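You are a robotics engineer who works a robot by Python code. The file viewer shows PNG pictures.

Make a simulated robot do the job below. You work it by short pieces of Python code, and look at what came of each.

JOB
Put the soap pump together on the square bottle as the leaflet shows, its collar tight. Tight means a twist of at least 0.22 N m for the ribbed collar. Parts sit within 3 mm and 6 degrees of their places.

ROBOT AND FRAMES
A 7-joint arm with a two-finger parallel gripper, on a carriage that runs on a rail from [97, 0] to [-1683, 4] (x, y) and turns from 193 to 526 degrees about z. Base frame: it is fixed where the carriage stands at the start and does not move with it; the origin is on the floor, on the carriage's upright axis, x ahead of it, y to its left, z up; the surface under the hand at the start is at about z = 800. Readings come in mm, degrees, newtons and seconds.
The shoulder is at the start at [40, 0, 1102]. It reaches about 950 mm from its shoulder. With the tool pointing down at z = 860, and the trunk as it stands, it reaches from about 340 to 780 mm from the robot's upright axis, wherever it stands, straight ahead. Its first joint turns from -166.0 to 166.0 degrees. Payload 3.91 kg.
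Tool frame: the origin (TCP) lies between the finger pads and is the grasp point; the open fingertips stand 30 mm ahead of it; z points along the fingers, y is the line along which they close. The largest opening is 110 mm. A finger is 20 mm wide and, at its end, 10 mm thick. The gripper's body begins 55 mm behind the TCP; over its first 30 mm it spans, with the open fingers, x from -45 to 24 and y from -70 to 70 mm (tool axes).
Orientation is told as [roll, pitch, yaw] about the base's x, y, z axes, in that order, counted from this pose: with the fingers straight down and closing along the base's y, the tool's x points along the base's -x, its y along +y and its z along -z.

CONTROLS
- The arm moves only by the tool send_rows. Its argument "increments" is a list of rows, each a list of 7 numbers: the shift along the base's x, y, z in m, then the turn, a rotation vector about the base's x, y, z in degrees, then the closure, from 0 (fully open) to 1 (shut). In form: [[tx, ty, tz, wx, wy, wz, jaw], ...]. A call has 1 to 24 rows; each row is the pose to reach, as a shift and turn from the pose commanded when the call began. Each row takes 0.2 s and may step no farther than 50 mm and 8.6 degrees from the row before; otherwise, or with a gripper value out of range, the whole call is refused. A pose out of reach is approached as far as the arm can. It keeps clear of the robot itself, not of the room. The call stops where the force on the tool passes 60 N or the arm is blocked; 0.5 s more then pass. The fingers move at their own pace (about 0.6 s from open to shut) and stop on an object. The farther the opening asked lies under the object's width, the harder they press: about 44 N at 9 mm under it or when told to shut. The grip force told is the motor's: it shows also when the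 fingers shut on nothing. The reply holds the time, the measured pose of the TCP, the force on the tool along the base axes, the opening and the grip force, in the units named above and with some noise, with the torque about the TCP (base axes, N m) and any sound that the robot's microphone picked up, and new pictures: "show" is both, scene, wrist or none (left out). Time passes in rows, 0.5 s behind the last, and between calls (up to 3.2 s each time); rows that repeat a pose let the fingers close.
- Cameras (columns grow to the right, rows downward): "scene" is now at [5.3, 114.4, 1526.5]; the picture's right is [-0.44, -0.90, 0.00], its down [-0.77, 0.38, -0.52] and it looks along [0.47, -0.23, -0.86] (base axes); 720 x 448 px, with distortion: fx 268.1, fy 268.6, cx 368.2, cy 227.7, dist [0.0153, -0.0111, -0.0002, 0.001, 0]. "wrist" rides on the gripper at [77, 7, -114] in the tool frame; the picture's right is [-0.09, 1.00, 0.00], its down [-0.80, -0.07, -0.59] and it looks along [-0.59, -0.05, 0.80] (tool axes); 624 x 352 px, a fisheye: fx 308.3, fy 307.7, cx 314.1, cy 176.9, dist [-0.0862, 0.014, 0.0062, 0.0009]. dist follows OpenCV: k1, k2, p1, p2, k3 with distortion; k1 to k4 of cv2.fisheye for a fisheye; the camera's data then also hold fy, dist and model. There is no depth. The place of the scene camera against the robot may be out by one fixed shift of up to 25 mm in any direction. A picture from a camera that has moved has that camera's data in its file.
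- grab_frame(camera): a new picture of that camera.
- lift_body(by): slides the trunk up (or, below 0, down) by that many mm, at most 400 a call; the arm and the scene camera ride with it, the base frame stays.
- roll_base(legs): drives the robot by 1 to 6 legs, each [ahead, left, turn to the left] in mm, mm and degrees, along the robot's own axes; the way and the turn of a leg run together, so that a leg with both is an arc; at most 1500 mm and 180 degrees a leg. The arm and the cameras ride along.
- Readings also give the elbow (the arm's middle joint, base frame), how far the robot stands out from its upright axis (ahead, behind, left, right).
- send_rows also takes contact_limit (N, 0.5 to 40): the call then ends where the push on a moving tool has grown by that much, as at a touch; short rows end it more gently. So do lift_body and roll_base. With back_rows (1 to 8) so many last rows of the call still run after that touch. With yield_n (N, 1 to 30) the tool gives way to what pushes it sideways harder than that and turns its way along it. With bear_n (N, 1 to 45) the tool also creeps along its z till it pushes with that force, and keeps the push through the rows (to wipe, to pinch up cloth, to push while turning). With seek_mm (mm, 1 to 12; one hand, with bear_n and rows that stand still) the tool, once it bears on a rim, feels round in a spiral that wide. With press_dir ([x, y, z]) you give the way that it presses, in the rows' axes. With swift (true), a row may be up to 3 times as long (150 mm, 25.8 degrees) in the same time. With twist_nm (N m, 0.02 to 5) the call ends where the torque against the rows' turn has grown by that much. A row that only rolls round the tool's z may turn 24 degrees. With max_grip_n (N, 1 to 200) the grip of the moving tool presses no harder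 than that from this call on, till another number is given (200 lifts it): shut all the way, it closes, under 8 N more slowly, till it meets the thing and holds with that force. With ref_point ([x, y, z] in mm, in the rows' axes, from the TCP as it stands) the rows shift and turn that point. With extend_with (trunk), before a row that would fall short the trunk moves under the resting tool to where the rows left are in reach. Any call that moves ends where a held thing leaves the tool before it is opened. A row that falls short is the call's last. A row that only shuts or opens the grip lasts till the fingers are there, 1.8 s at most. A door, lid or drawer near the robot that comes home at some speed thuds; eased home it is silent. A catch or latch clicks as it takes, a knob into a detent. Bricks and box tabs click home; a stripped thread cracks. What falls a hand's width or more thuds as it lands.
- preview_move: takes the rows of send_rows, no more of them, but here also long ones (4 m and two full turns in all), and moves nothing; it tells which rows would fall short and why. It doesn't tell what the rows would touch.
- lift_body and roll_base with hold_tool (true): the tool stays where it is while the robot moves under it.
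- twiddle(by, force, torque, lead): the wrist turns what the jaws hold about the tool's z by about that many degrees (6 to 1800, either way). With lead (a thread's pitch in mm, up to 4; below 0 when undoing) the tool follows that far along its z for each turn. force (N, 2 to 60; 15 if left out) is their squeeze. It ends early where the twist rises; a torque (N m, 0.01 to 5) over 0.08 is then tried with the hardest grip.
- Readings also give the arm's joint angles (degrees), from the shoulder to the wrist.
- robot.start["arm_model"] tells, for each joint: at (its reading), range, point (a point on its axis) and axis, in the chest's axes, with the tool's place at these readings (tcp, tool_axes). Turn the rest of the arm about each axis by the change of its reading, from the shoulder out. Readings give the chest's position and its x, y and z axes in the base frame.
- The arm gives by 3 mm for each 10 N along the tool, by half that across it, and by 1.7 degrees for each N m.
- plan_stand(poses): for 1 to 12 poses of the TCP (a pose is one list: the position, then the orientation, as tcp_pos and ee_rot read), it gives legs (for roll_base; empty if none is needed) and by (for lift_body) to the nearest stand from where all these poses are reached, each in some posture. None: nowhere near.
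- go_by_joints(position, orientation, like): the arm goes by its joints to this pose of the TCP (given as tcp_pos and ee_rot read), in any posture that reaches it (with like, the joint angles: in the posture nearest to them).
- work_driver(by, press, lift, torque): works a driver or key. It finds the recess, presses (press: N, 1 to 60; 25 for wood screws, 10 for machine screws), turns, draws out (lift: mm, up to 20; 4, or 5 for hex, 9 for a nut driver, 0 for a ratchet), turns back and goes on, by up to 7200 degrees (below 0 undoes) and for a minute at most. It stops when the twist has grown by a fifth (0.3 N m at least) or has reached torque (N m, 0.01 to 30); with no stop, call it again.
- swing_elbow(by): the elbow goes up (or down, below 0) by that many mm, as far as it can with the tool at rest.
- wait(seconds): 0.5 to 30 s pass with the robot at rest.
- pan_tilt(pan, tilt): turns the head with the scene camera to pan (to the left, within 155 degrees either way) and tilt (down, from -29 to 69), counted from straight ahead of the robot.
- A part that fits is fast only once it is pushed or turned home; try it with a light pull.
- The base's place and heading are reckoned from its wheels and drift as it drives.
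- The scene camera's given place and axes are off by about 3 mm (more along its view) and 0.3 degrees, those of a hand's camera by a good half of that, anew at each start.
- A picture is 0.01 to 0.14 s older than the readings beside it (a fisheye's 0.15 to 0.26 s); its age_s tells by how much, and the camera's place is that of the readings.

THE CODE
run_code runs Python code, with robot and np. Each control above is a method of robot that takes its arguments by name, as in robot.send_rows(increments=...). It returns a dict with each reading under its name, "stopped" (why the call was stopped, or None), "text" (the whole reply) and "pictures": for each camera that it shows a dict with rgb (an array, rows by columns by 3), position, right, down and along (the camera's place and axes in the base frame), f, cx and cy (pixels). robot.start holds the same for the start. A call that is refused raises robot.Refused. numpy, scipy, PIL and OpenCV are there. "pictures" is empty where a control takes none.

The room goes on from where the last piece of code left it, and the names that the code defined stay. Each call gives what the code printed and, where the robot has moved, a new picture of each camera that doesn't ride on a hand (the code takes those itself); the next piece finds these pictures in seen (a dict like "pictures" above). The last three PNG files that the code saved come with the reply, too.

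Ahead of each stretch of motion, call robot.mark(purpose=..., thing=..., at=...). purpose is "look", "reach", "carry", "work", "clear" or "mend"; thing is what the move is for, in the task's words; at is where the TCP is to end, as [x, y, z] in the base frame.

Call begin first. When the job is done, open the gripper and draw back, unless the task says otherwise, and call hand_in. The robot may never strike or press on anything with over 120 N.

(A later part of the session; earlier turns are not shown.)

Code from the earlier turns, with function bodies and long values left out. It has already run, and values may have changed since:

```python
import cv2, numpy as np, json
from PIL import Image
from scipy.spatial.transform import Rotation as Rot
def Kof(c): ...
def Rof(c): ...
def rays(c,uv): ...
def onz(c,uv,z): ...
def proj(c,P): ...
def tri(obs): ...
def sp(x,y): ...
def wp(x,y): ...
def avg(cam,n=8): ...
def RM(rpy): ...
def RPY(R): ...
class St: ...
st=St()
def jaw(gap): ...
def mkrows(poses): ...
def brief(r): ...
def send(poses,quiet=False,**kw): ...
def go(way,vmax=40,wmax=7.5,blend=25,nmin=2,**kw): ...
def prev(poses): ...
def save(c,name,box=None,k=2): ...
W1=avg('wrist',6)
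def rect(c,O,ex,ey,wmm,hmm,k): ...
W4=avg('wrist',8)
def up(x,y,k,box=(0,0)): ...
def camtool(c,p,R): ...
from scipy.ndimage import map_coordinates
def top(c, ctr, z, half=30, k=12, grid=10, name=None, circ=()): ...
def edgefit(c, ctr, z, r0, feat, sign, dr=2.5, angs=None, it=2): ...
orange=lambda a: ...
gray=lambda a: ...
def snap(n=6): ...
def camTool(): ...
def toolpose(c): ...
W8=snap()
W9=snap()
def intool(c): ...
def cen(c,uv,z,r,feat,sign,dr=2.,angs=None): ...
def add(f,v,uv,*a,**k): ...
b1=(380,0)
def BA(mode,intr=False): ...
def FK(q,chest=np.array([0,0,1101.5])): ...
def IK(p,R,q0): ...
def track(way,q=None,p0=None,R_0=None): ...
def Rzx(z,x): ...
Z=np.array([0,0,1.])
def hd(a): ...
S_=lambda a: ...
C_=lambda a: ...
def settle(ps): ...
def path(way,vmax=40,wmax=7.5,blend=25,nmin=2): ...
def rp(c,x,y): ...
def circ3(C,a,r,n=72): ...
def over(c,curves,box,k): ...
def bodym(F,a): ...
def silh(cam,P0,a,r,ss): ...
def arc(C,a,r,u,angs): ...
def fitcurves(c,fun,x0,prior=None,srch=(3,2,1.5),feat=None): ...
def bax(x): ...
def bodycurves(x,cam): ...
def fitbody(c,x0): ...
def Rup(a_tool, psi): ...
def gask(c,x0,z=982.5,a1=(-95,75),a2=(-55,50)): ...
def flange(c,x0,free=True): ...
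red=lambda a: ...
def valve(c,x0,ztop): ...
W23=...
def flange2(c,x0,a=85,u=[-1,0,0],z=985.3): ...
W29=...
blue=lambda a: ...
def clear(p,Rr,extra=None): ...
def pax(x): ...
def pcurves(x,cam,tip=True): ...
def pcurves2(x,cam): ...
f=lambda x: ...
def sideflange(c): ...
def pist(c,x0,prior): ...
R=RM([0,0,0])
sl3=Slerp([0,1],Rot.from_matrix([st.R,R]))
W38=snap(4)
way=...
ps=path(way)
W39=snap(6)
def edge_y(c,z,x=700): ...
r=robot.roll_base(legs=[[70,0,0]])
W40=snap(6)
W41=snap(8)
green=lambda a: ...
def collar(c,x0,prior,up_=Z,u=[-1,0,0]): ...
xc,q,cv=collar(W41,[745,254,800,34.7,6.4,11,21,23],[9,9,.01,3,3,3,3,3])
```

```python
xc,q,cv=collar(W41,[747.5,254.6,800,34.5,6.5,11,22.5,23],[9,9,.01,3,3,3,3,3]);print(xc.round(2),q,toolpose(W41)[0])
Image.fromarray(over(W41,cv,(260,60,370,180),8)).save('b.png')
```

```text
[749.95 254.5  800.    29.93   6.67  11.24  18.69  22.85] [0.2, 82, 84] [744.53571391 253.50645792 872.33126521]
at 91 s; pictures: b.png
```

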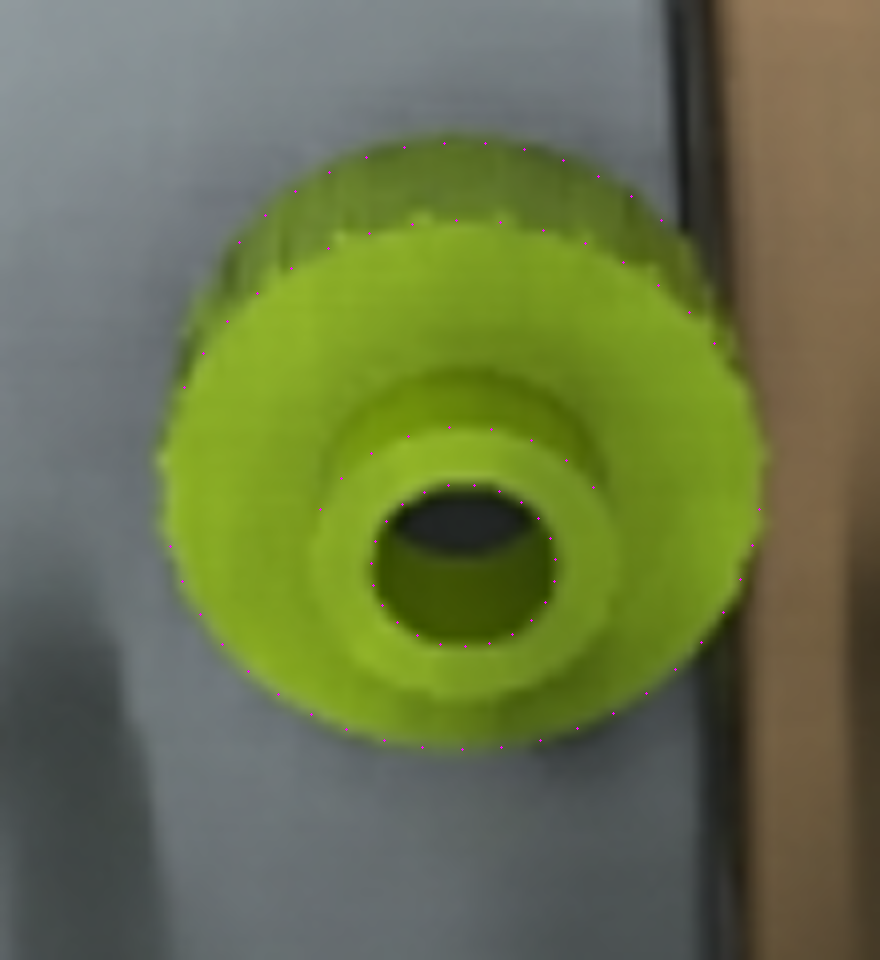

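```python
go([((st.p[0]+3.7,st.p[1]+1.6,858),R,None),((st.p[0]+3.7,st.p[1]+1.6,834.5),R,jaw(56))],vmax=16,blend=5)
W42=snap(8)
xc2,q,cv=collar(W42,[748.5,254.6,800,33,6.55,11,21,22.6],[9,9,.01,3,3,3,3,3]);print(xc2.round(2),q,toolpose(W42)[0])
Image.fromarray(over(W42,cv,(240,70,390,220),7)).save('b.png')
```

```text
{'stopped': None, 'time_s': 92.2, 'tcp_pos': [748.3, 255.8, 834.3], 'ee_rot': [0.0, -0.3, -0.1], 'force': [-0.4, 0.3, -0.4], 'ft_torque': [-0.03, 0.06, 0.0], 'finger_gap': 56.7, 'grip_force': 0.1, 'joint angles': [-16.8, 68.6, 10.9, 55.3, -12.3, 56.8, 27.8]}
   ["joints allow a turn about the tool's z of: [170.0, -220.0]"]
[749.97 254.67 800.    31.93   6.77  11.22  20.58  22.96] [0.19, 81, 84] [748.38748909 254.68049539 834.97531686]
at 92 s; pictures: scene, b.png
```

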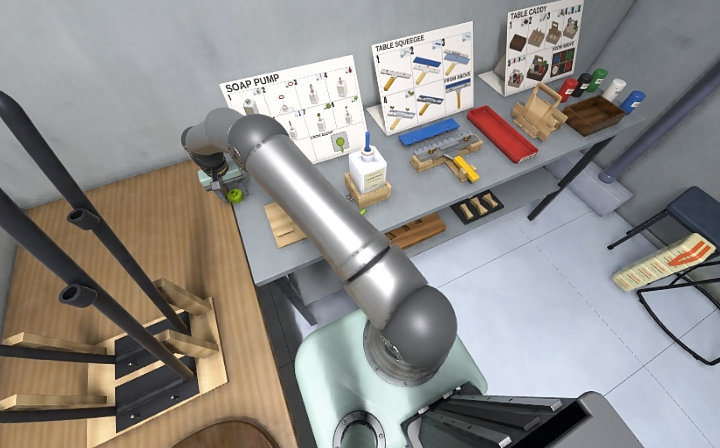

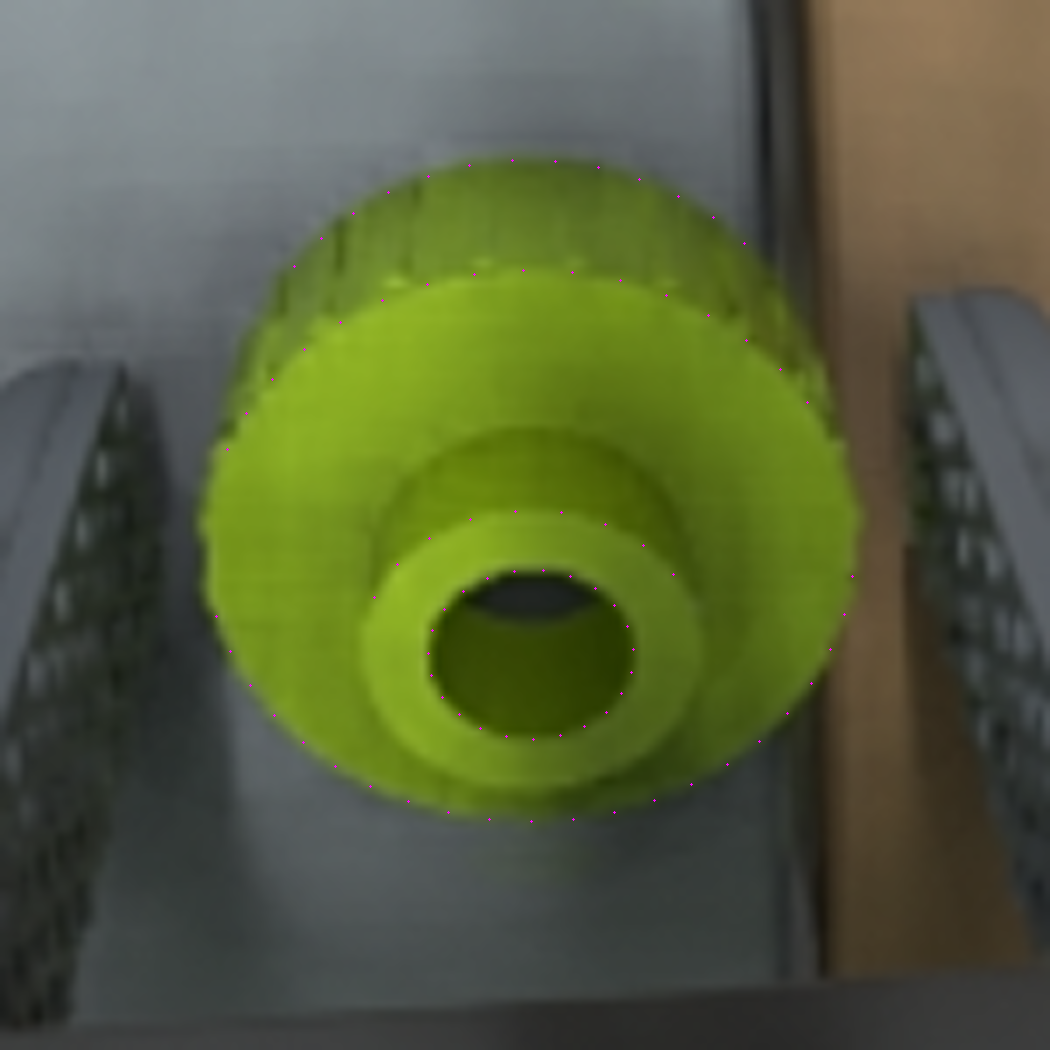

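```python
p=st.p+[1.1,.4,0]
r=send([(p,R,jaw(52)),(p,R,jaw(30))],max_grip_n=20)
W43=snap(8)
def collar_t(c,x0,prior): return collar(intool(c),x0,prior,up_=-Z,u=[1,0,0])
xct,q,cv=collar_t(W43,[0,-.5,35,32,6.7,11.2,20.7,22.9],[9,9,.01,3,3,3,3,3]);print(xct.round(2),q,toolpose(W43)[0])
if 41<r['finger_gap']<48:
    robot.mark(purpose='carry',thing='collar',at=[588,-152,1008])
    go([((742,245,900),R,None),((655,-60,1090),R,None),((622,-152,1092),R,None)],vmax=38)
    W44=snap(10); save(W44,'a.png',(230,0,400,220),5.5); print(toolpose(W44)[0])
    print(collar_t(W44,xct,[9,9,.01,3,3,3,3,3])[0].round(2))
    S8=avg('scene',10); save(S8,'b.png',(335,90,405,180),11)
```

```text
{'stopped': None, 'time_s': 93.4, 'tcp_pos': [749.9, 256.2, 835.2], 'ee_rot': [0.0, -0.3, -0.1], 'force': [-0.5, 0.4, 0.0], 'ft_torque': [0.04, 0.0, -0.08], 'finger_gap': 43.6, 'grip_force': 16.6, 'joint angles': [-16.9, 68.9, 10.9, 54.8, -12.2, 57.1, 27.8]}
   ["joints allow a turn about the tool's z of: [160.0, -220.0]"]
[ 1.09 -0.06 35.   31.96  6.79 11.18 20.62 22.83] [0.13, 82, 84] [749.75406343 256.04840588 834.982002  ]
{'stopped': None, 'time_s': 97.2, 'tcp_pos': [622.1, -152.8, 1094.0], 'ee_rot': [0.0, -0.4, -0.1], 'force': [-0.2, -1.4, -0.4], 'ft_torque': [-0.02, 0.02, 0.01], 'finger_gap': 43.6, 'grip_force': 16.9, 'joint angles': [24.7, 25.8, 10.9, 91.7, -5.2, 62.8, -12.3]}
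   ["joints allow a turn about the tool's z of: [230.0, -200.0]"]
[ 622.95654197 -153.9286866  1094.12704108]
[ 1.43 -0.1  35.   32.29  6.86 11.04 20.81 22.83]
at 97 s; pictures: scene, a.png, b.png
```

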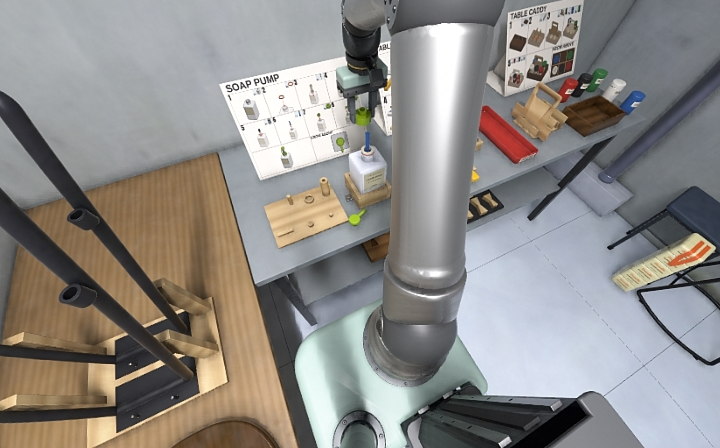

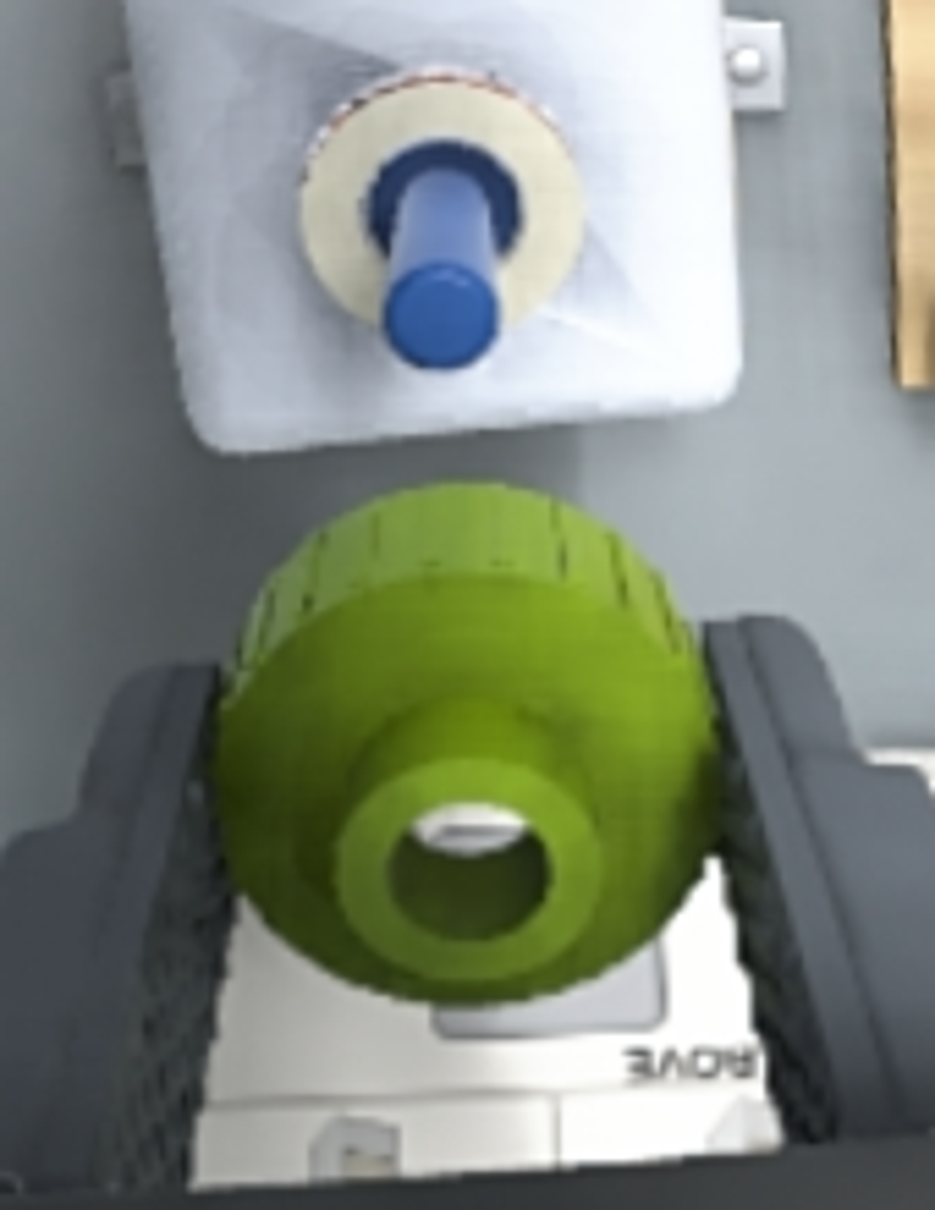

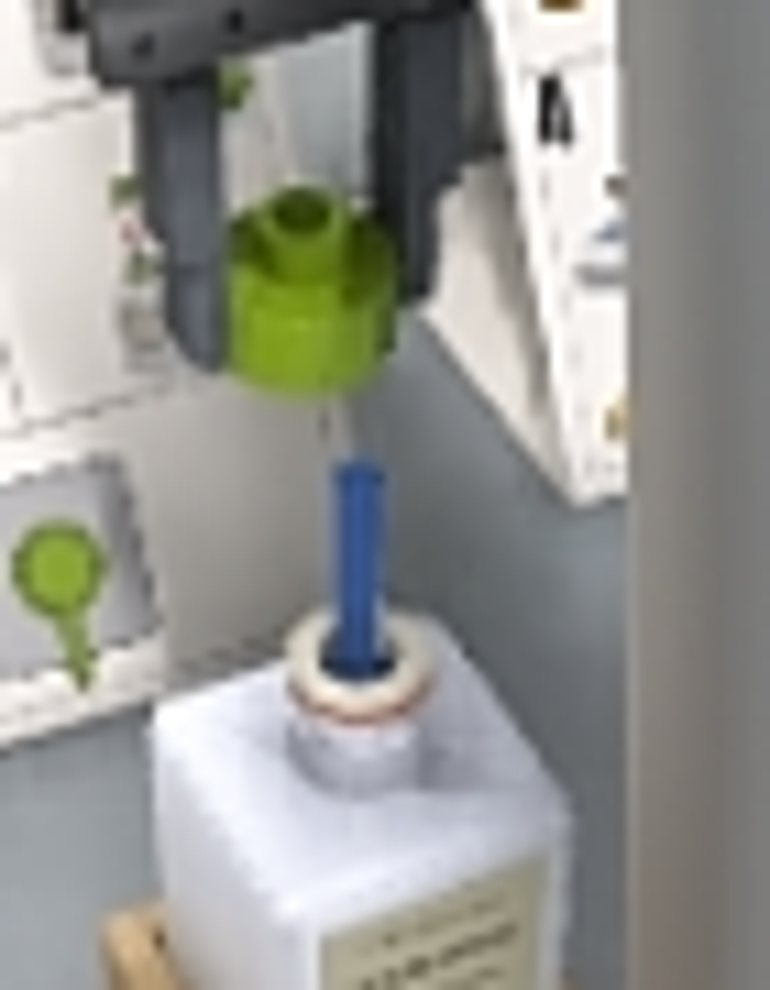

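```python
fl,*q=fitcurves(W44,lambda x:[arc(np.array([x[0],x[1],985.3]),Z,x[2],[-1,0,0],range(-110,111,8)),arc(np.array([x[0],x[1],985.3]),Z,x[3],[-1,0,0],range(-80,81,8))],[*onz(W44,up(443,208,5.5,(230,0)),985.3)[:2],18.9,11.1]);print(fl.round(2),q)
for z in(1038.5,1040,1041.5):
    s_,*q=fitcurves(W44,lambda x:[arc(np.array([x[0],x[1],z-.6]),Z,x[2],[1,0,0],range(-100,101,10))],[*onz(W44,up(442,314,5.5,(230,0)),z)[:2],5.9]);print(z,s_.round(2),q)
p,Rt=toolpose(W44); hole=p+Rt@np.array([1.25,-.1,35-17]); print(hole,RPY(Rt))
```

```text
[ 585.39 -153.75   18.66   10.24] [0.18, 49, 49]
1038.5 [ 587.53 -153.62    5.98] [0.13, 21, 21]
1040 [ 587.14 -153.56    5.94] [0.13, 21, 21]
1041.5 [ 586.79 -153.51    5.87] [0.18, 21, 21]
[ 621.78067148 -154.01677097 1076.12198429] [ 0.02334225 -0.23704892 -0.22331847]
at 97 s; pictures: none, as the robot has not moved
```

```python
x,y=st.p[0]-34.7,st.p[1]+.45
go([((x,y,1088),R,None),((x,y,1065),R,None)],vmax=16,blend=8)
W45=snap(10); save(W45,'a.png',(230,20,400,220),5.5)
p,Rt=toolpose(W45); hole=p+Rt@np.array([1.25,-.1,18]); print(hole)
fl2,*q=fitcurves(W45,lambda x:[arc(np.array([x[0],x[1],985.3]),Z,18.66,[-1,0,0],range(-60,61,5))],[585.5,-153]);print(fl2.round(2),q, 'stem top - hole',fl2+[1.75,.2]-hole[:2])
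print('post',cen(W44,proj(W44,[630.5,-21.5,876]),876,4.9,gray,1,dr=3)[1],cen(W45,proj(W45,[630.5,-21.5,876]),876,4.9,gray,1,dr=3)[1])
```

```text
{'stopped': None, 'time_s': 98.7, 'tcp_pos': [587.0, -152.1, 1064.9], 'ee_rot': [0.0, -0.3, -0.1], 'force': [0.1, -0.5, -0.5], 'ft_torque': [-0.02, 0.01, -0.01], 'finger_gap': 43.6, 'grip_force': 16.8, 'joint angles': [26.0, 22.8, 10.5, 101.2, -4.7, 56.2, -13.5]}
   ["joints allow a turn about the tool's z of: [240.0, -200.0]"]
[ 585.14558405 -151.96312995 1046.30308589]
[ 584.03 -152.35] [0.45, 21, 25] stem top - hole [ 0.63225387 -0.18638024]
post [629.53 -22.13   4.91] [628.67 -21.05   4.81]
at 99 s; pictures: scene, a.png
```

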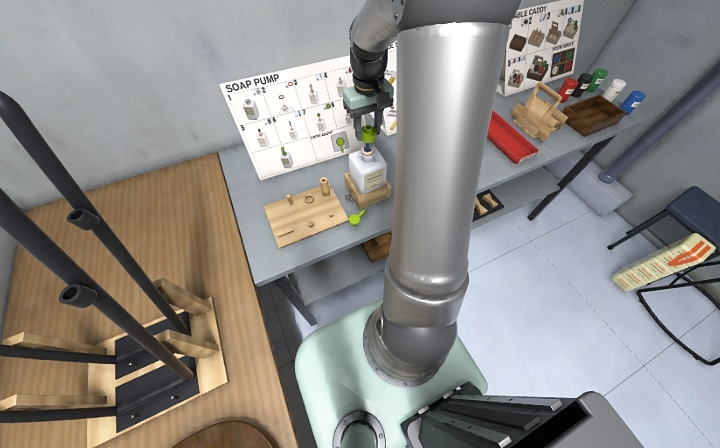

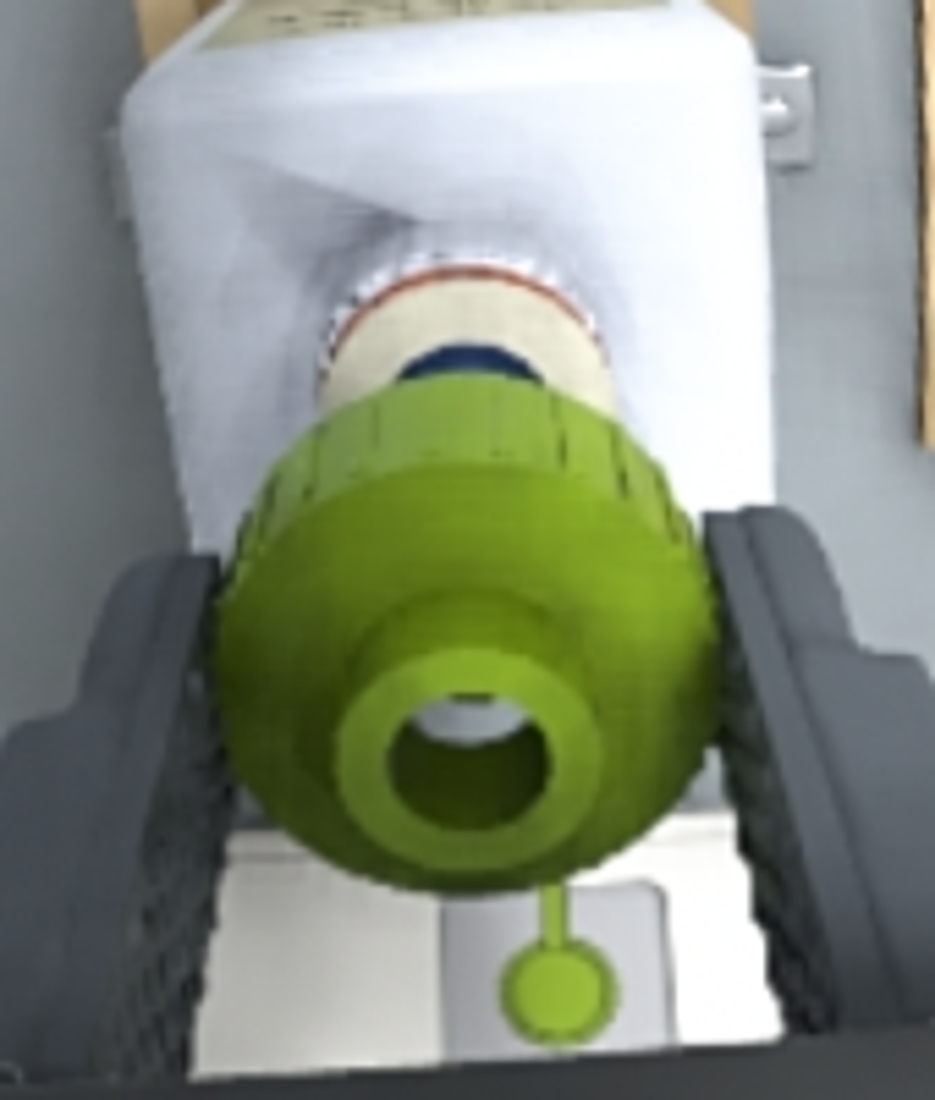

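```python
x,y=st.p[0]+.7,st.p[1]-.2
r=send([((x,y,z),R,st.j) for z in (1062,1059.5,1057.5,1055.5,1053,1049,1044)]+[((x-.5,y,1039),R,st.j),((x-1,y,1034),R,st.j),((x-1.5,y,1029),R,st.j),((x-1.6,y,1025),R,st.j)],contact_limit=2.5)
W46=snap(10); save(W46,'a.png',(230,20,400,220),5.5); print(toolpose(W46)[0])
```

```text
{'stopped': None, 'time_s': 101.3, 'tcp_pos': [587.1, -150.7, 1027.3], 'ee_rot': [0.0, -0.3, -0.1], 'force': [-0.3, 0.0, -0.3], 'ft_torque': [-0.05, -0.03, -0.01], 'finger_gap': 43.6, 'grip_force': 16.6, 'joint angles': [25.5, 25.6, 10.0, 103.7, -5.4, 51.0, -12.9]}
   ["joints allow a turn about the tool's z of: [240.0, -200.0]"]
[ 585.2413561  -152.82940867 1026.38237246]
at 101 s; pictures: scene, a.png
```

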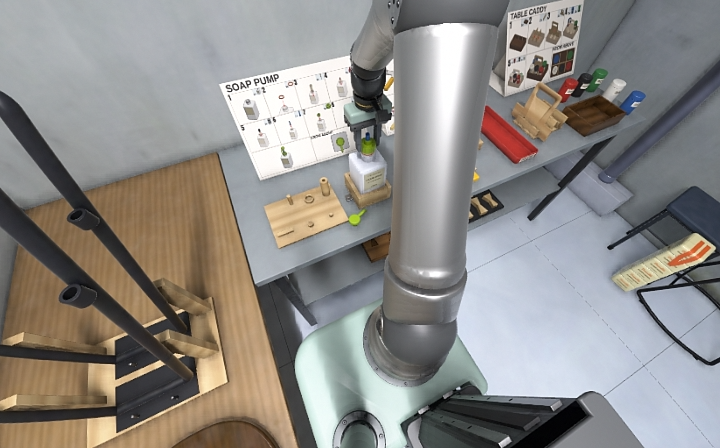

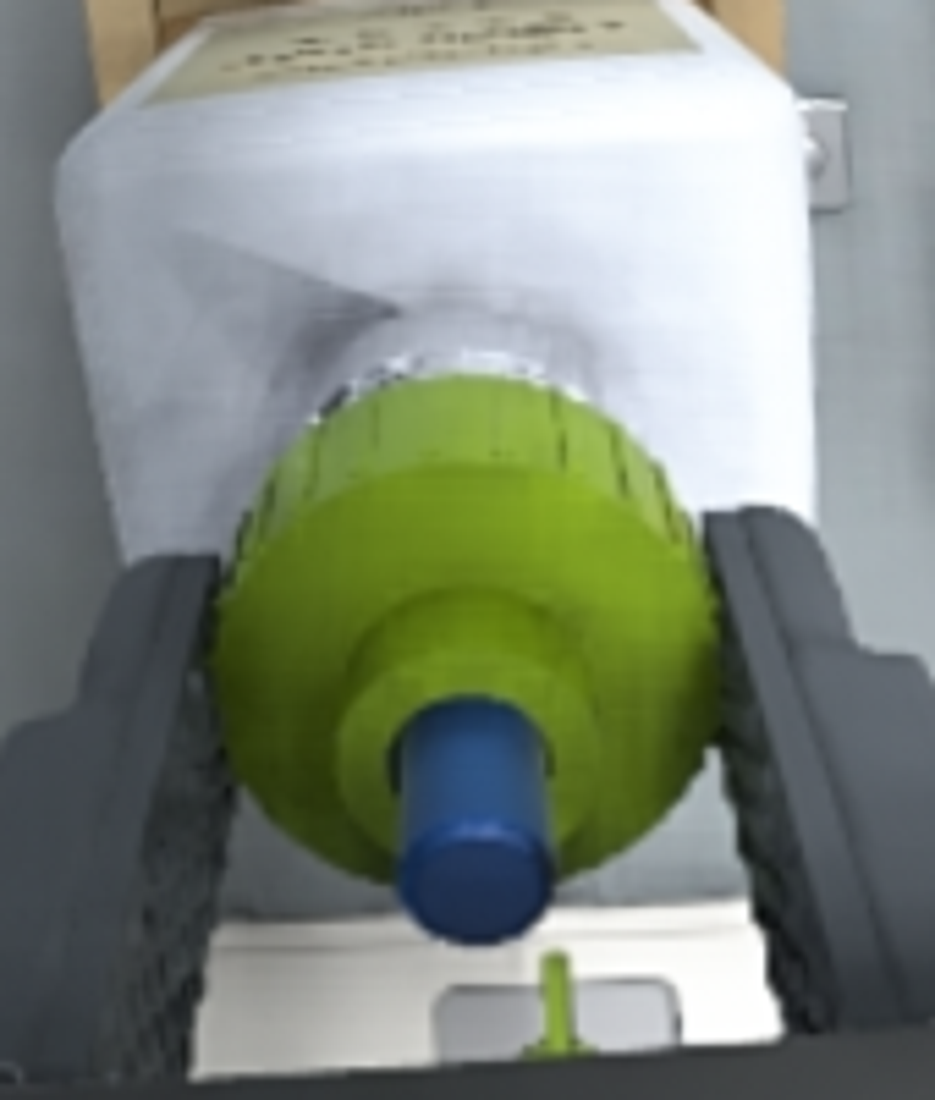

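```python
def bottle_edges(c,z=950):
    out=[]
    for y0,sg in((-108.5,1),(-195.5,-1)):
        v=[]
        for x in(550,555,560):
            ys=np.arange(y0-6,y0+6,.05);uv=proj(c,np.c_[np.full(len(ys),x),ys,np.full(len(ys),z)])
            g=np.abs(np.gradient(map_coordinates(c['rgb'][...,2].astype(float),[uv[:,1],uv[:,0]],order=3)));v.append(ys[np.argmax(g)])
        out.append(np.median(v))
    return np.round(out,1),round(float(np.mean(out)),2)
for nm,c in(('W1',W1),('W9',W9),('W23',W23),('W29',W29),('W45',W45),('W46',W46)): print(nm,bottle_edges(c))
print('crease',onz(W45,up(418,221,5.5,(230,20)),955),onz(W46,up(400,312,5.5,(230,20)),955))
p,Rt=toolpose(W46); print('collar',p+Rt@np.array([1.25,-.1,35]))
```

```text
W1 (array([-106.6, -195.9]), -151.22)
W9 (array([-107.4, -196. ]), -151.7)
W23 (array([-108.3, -196.9]), -152.6)
W29 (array([-109.8, -198.2]), -154.0)
W45 (array([-108.7, -196. ]), -152.32)
W46 (array([-110.4, -197.9]), -154.17)
crease [ 565.69303578 -156.63039164  955.        ] [ 565.82367302 -158.89017958  955.        ]
collar [ 584.1477804  -152.89596261  991.37705626]
at 101 s; pictures: none, as the robot has not moved
```

```python
x,y=st.p[0]+.3,st.p[1]-1.1
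r=send([((x,y,z),R,st.j) for z in (1023.5,1021,1019,1017,1015,1013,1011,1009,1007,1005,1003,1001)],contact_limit=4)
W47=snap(10); save(W47,'a.png',(230,20,400,220),5.5); print(toolpose(W47)[0])
print(collar_t(W47,xct,[9,9,.01,.01,.01,3,3,3])[0].round(2),bottle_edges(W47))
S9=avg('scene',10); save(S9,'b.png',(335,100,405,180),11)
```

```text
{'stopped': "stopped in row 10: the force on the tool changed by as much as was asked; the commanded pose now lies on the row's line, as far along as the tool got", 'time_s': 103.9, 'tcp_pos': [586.7, -152.8, 1008.3], 'ee_rot': [0.1, -0.3, -0.2], 'force': [0.0, -0.1, 0.5], 'ft_torque': [0.03, -0.01, -0.02], 'finger_gap': 43.6, 'grip_force': 16.7, 'joint angles': [25.4, 27.2, 9.7, 104.4, -5.7, 48.7, -12.8]}
   ["joints allow a turn about the tool's z of: [240.0, -200.0]", "stopped in row 10: the force on the tool changed by as much as was asked; the commanded pose now lies on the row's line, as far along as the tool got"]
[ 586.42513776 -151.70472532 1007.76506984]
[ 1.03 -0.1  35.   31.96  6.79 11.4  20.09 22.82] (array([-108. , -195.7]), -151.85)
at 104 s; pictures: scene, a.png, b.png
```

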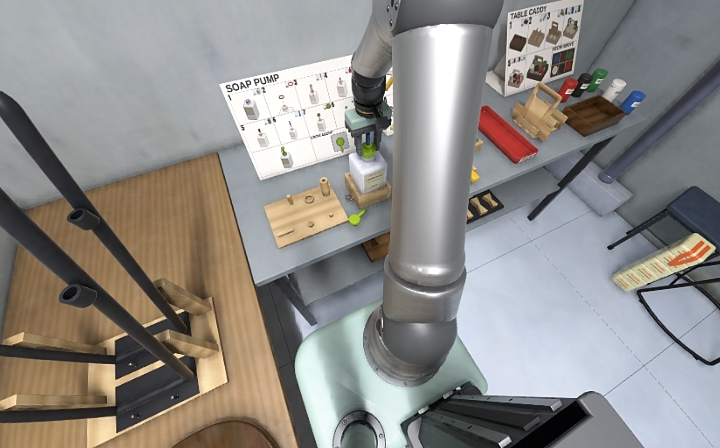

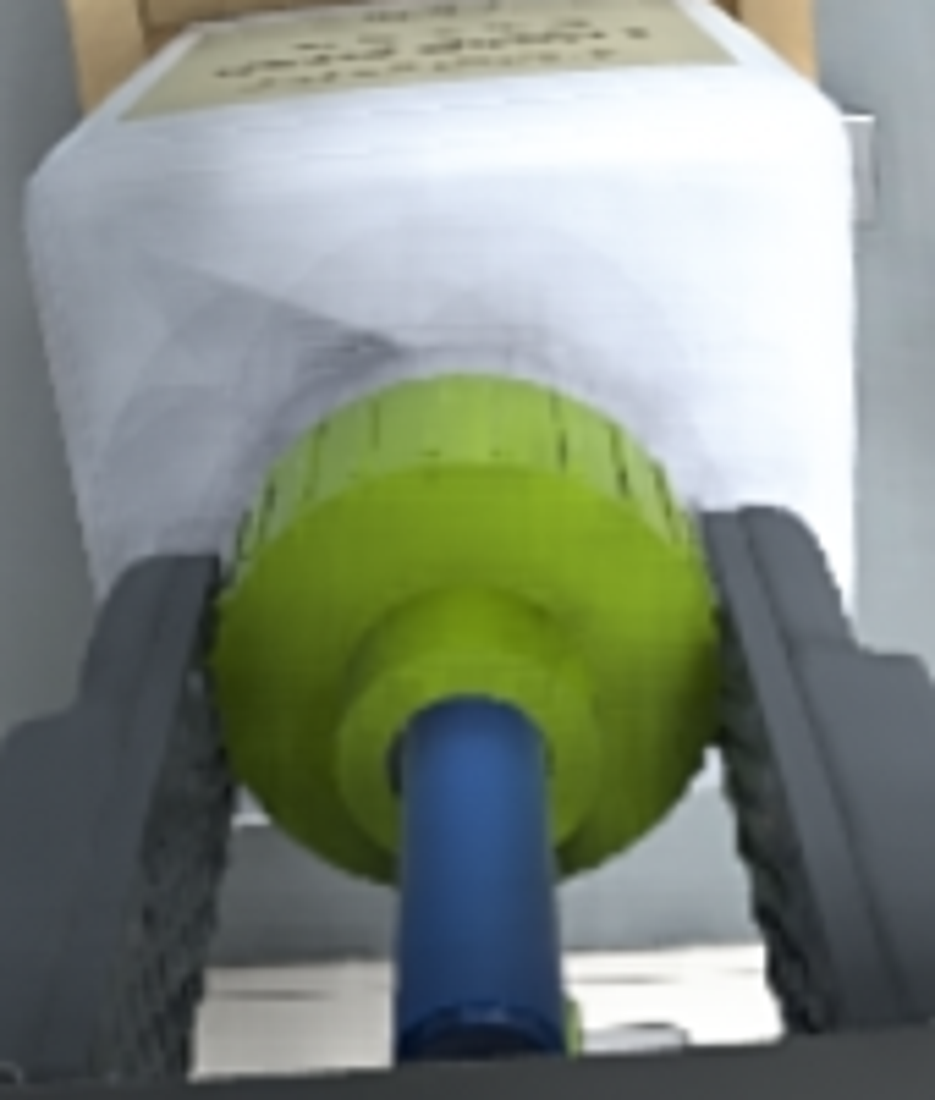

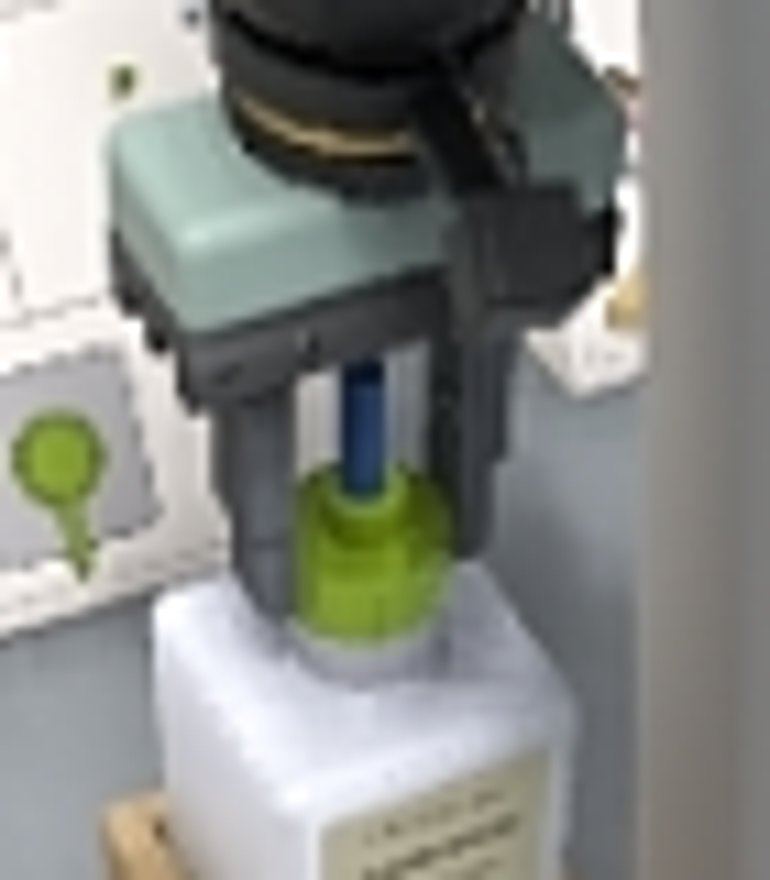

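```python
robot.mark(purpose='work',thing='collar',at=(st.p-[1,0,5]).round().tolist())
p0=st.p.copy();R_=st.R.copy();off=R_@np.array([1.0,0,0]);C0=p0+off
rows=[]
for a in np.r_[4,np.arange(12,197,8.4)][:24]:
    Q=Rot.from_euler('z',-a,degrees=True).as_matrix(); rows.append((C0-Q@off,Q@R_,st.j))
inc=mkrows(rows)
for i,a in enumerate(np.r_[4,np.arange(12,197,8.4)][:24]): inc[i][3:6]=[0,0,-float(a)]
print(len(inc),inc[-1])
r=robot.send_rows(increments=inc,bear_n=4,twist_nm=0.15); st.last=r; st.p=np.array(r['tcp_pos']); st.R=RM(r['ee_rot']); brief(r)
W48=snap(8); save(W48,'a.png',(130,0,500,220),3.5); print(toolpose(W48)[0])
print(collar_t(W48,xct,[9,9,.01,.01,.01,3,3,3])[0].round(2))
S10=avg('scene',10); save(S10,'b.png',(335,100,405,180),11)
```

```text
24 [np.float64(-0.0019562718471628385), np.float64(0.00029585830052997154), np.float64(0.0), 0, 0, -196.79999999999995, 0.7272727272727273]
{'stopped': None, 'time_s': 109.1, 'tcp_pos': [585.3, -152.5, 1006.3], 'ee_rot': [0.1, -0.1, 162.7], 'force': [1.0, 0.8, 3.5], 'ft_torque': [0.01, 0.01, 0.05], 'finger_gap': 43.6, 'grip_force': 16.4, 'joint angles': [-10.6, 31.8, -37.0, 104.5, 23.8, 51.8, 159.9]}
   ["joints allow a turn about the tool's z of: [40.0, -360.0]"]
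[ 583.66845354 -151.9652906  1005.58978868]
[ 1.27 -0.17 35.   31.96  6.79 11.03 21.15 22.89]
at 109 s; pictures: scene, a.png, b.png
```

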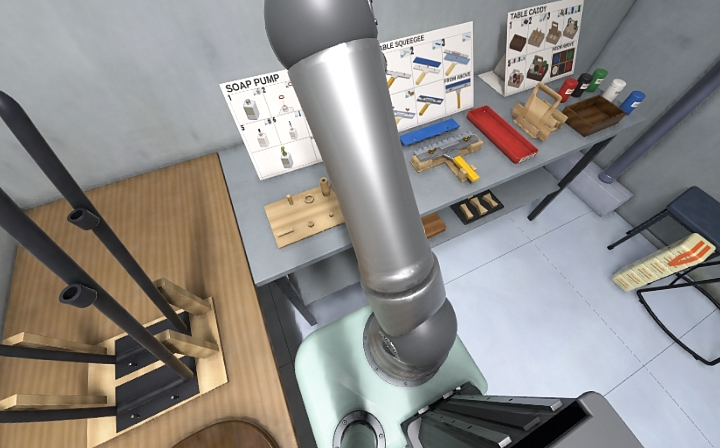

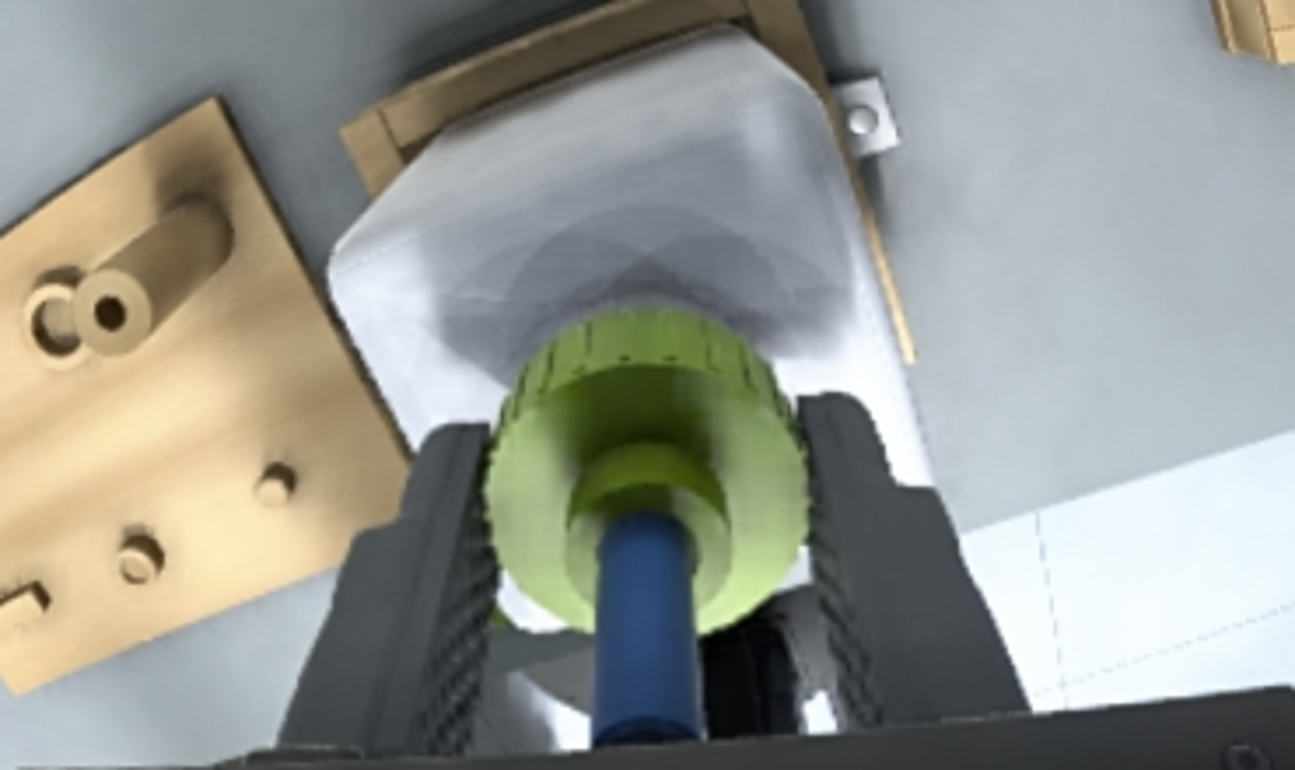

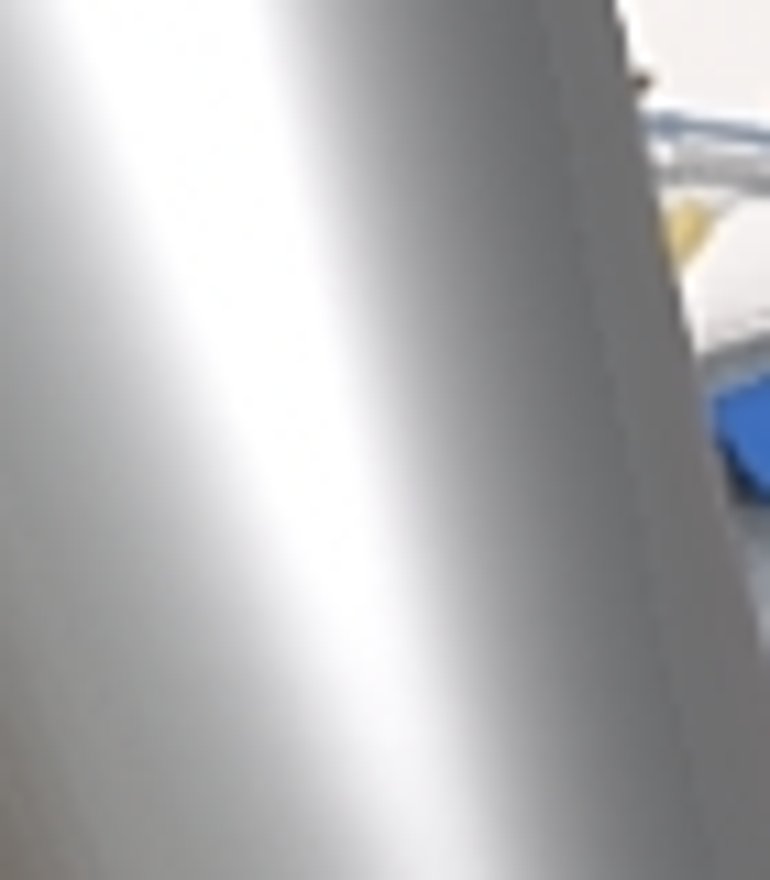

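```python
for c,uv,uvt,x0 in ((W41,up(615,627,7,(230,40)),up(617,705,7,(230,40)),800),(W42,up(530,625,7,(240,70)),up(535,739,7,(240,70)),800)):
    T=onz(c,uvt,832); d=rays(c,uv)[0]; t=(T[0]-c['position'][0])/d[0]; print((c['position']+d*t).round(1),T.round(1))
ct=intool(W44);T=onz(ct,up(470,940,5.5,(230,0)),3);d=rays(ct,up(468,855,5.5,(230,0)))[0];t=(T[0]-ct['position'][0])/d[0];print(35-(ct['position']+d*t)[2])
print(35-(ct['position']+d*t)[2]+1006-35-985.3)
```

```text
[755.4 254.1 818.1] [755.4 254.2 832. ]
[756.7 254.1 817.8] [756.7 254.4 832. ]
18.409686829047814
4.10968682904786
at 109 s; pictures: none, as the robot has not moved
```

```python
def raw(inc,**kw):
    r=robot.send_rows(increments=[[float(v) for v in row] for row in inc],**kw); st.last=r; st.p=np.array(r['tcp_pos']); st.R=RM(r['ee_rot']); st.j=float(inc[-1][6]); brief(r); return r
def ease(total,vmax,n=None):
    n=n or int(np.ceil(abs(total)/vmax+1.6)); v=np.ones(n); v[0]=.4; v[1]=.85; v[-1]=.35; v[-2]=.8
    return np.cumsum(v)/v.sum()*total
sh=st.R@np.array([1.0,0,0])/1000
r=raw([[0,0,0,0,0,0,jaw(54)]]+[[sh[0],sh[1],0,0,0,a,jaw(54)] for a in ease(290,23.5)])
W49=snap(8); save(W49,'a.png',(130,0,500,220),3.5); print(toolpose(W49)[0])
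print(collar_t(W49,[0,0,34.5,*xct[3:]],[9,9,9,.01,.01,.1,.1,.05])[0].round(2))
```

```text
{'stopped': None, 'time_s': 112.9, 'tcp_pos': [585.5, -153.1, 1006.3], 'ee_rot': [0.1, -0.4, 93.2], 'force': [0.3, 0.9, 0.1], 'ft_torque': [-0.01, 0.02, 0.01], 'finger_gap': 54.5, 'grip_force': 0.0, 'joint angles': [40.4, 30.1, 29.1, 104.4, -18.2, 50.4, -96.0]}
   ["joints allow a turn about the tool's z of: [330.0, -110.0]"]
[ 585.23818426 -153.20647648 1005.44005237]
[ 0.47 -0.04 33.46 31.96  6.79 11.17 20.63 22.83]
at 113 s; pictures: scene, a.png
```

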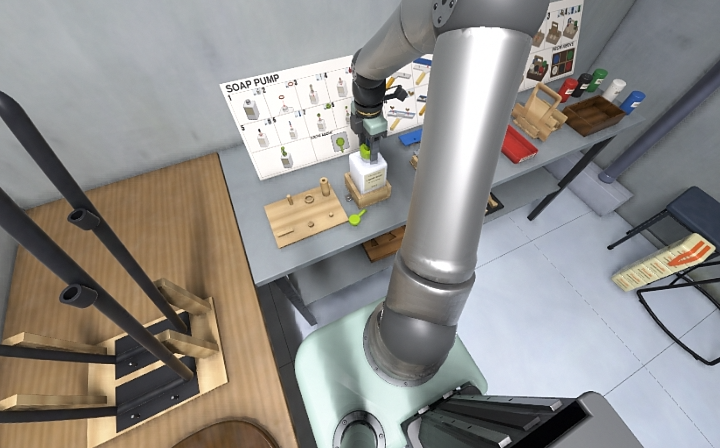

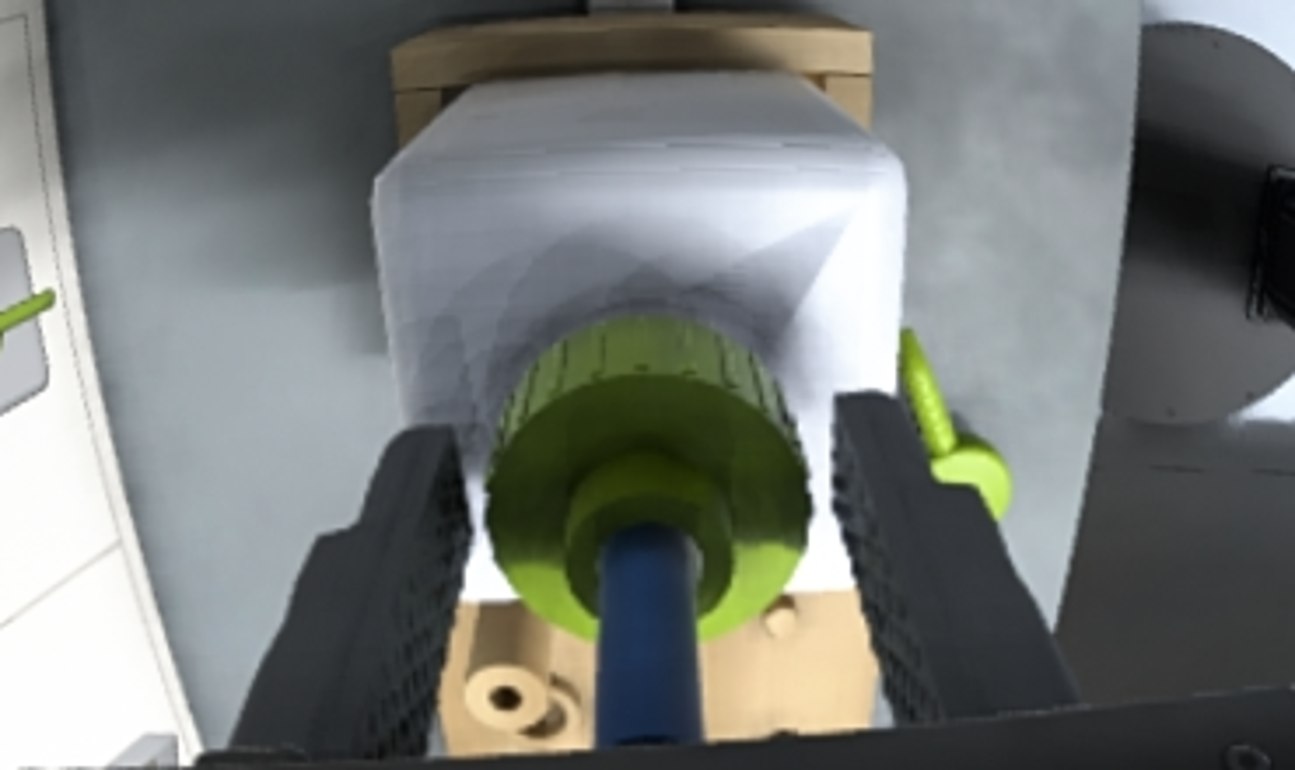

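```python
raw([[0,0,0,0,0,0,jaw(30)]],max_grip_n=12)
steps=[6,14,18,18,18,18,18,18,18,18,18,17,16,14,12,11,10,9,8,7,6,6,5,4]
A=np.cumsum(steps);print(A[-1])
r=raw([[0,0,-a/360*.004,0,0,-a,st.j] for a in A],twist_nm=0.1)
W50=snap(8); save(W50,'a.png',(130,0,500,220),3.5); print(toolpose(W50)[0])
print(collar_t(W50,[0,0,33.5,*xct[3:]],[9,9,9,.01,.01,.1,.1,.05])[0].round(2))
```

```text
{'stopped': None, 'time_s': 114.1, 'tcp_pos': [585.5, -153.2, 1006.2], 'ee_rot': [0.1, -0.4, 93.2], 'force': [0.3, 0.2, -0.2], 'ft_torque': [0.02, 0.01, 0.0], 'finger_gap': 44.2, 'grip_force': 9.0, 'joint angles': [40.4, 30.2, 29.1, 104.4, -18.2, 50.4, -96.0]}
   ['mean force: [0.05, 0.1, -0.04]', "joints allow a turn about the tool's z of: [330.0, -110.0]"]
307
{'stopped': None, 'time_s': 119.2, 'tcp_pos': [586.8, -151.4, 1001.7], 'ee_rot': [-0.1, -0.4, 145.9], 'force': [1.5, 0.3, 3.0], 'ft_torque': [0.11, -0.05, 0.03], 'finger_gap': 44.2, 'grip_force': 8.8, 'joint angles': [-17.7, 36.2, -47.5, 104.3, 32.4, 54.7, 169.9]}
   ["joints allow a turn about the tool's z of: [20.0, -360.0]"]
[ 583.4259629  -151.93822794 1001.08479612]
[ 0.66 -0.14 33.24 31.96  6.79 11.16 20.62 22.83]
at 119 s; pictures: scene, a.png
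```

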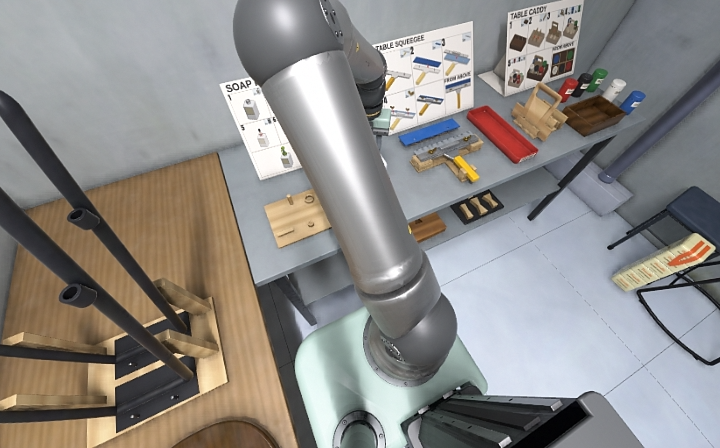

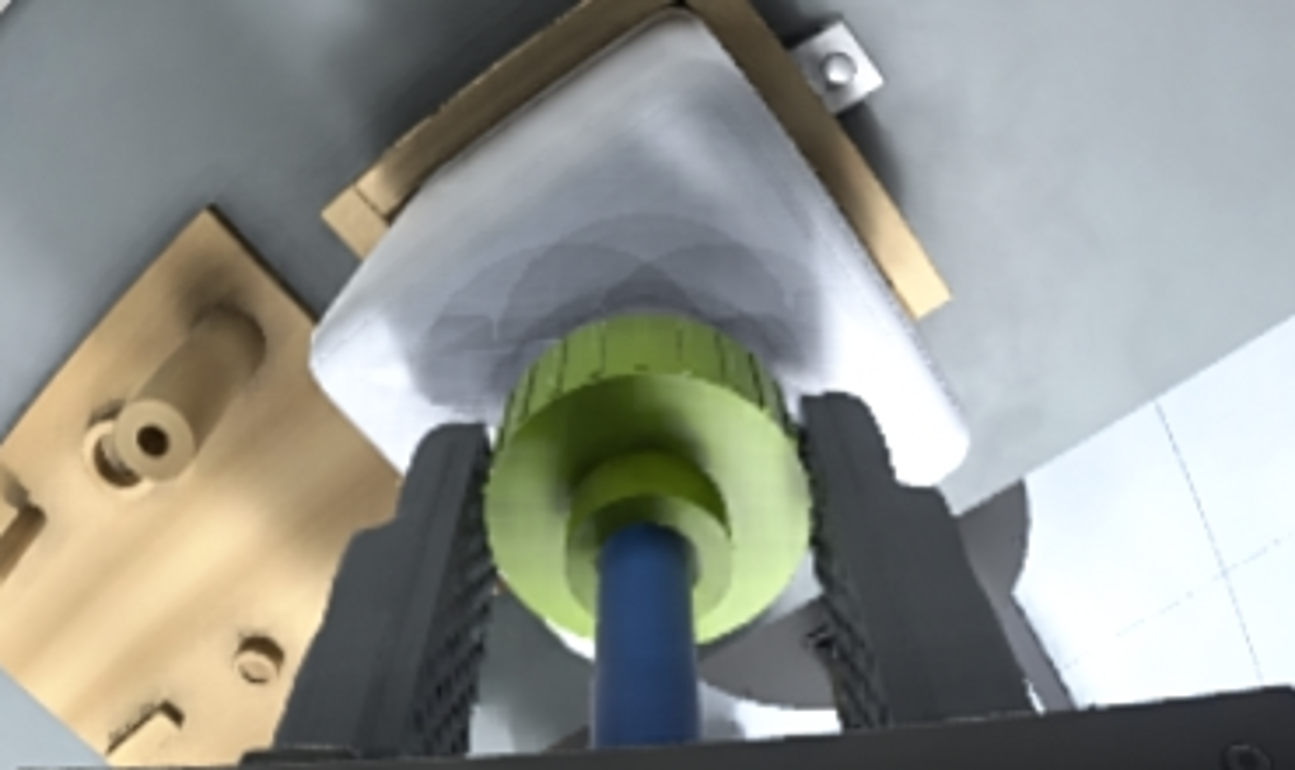

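```python
r=raw([[0,0,0,0,0,0,jaw(54)]]+[[0,0,.0005*a/270,0,0,a,jaw(54)] for a in ease(270,23.5)])
W51=snap(8); print(toolpose(W51)[0]); xx=collar_t(W51,[0,0,33.5,*xct[3:]],[9,9,9,.01,.01,.1,.1,.05])[0]; print(xx.round(2))
if np.hypot(xx[0]-.3,xx[1]+.1)<1.3:
    raw([[0,0,0,0,0,0,jaw(30)]],max_grip_n=22)
    W52=snap(8)
    A=np.cumsum([3]+[5]*23)
    r=raw([[0,0,-a/360*.004,0,0,-a,st.j] for a in A],twist_nm=0.1)
    W53=snap(8); save(W52,'a.png',(130,0,500,220),3.5); save(W53,'b.png',(130,0,500,220),3.5); print(toolpose(W53)[0])
```

```text
{'stopped': None, 'time_s': 122.8, 'tcp_pos': [584.7, -152.8, 1003.2], 'ee_rot': [-0.1, -0.2, 56.2], 'force': [-0.3, -0.4, -0.3], 'ft_torque': [-0.03, -0.03, -0.01], 'finger_gap': 54.3, 'grip_force': 0.0, 'joint angles': [27.4, 27.7, 12.1, 105.0, -7.4, 47.8, -67.8]}
   ["joints allow a turn about the tool's z of: [290.0, -150.0]"]
[ 583.94937751 -153.33084302 1002.4228173 ]
[-0.9  -0.65 34.63 31.96  6.79 11.16 20.62 22.83]
at 123 s; pictures: scene
```

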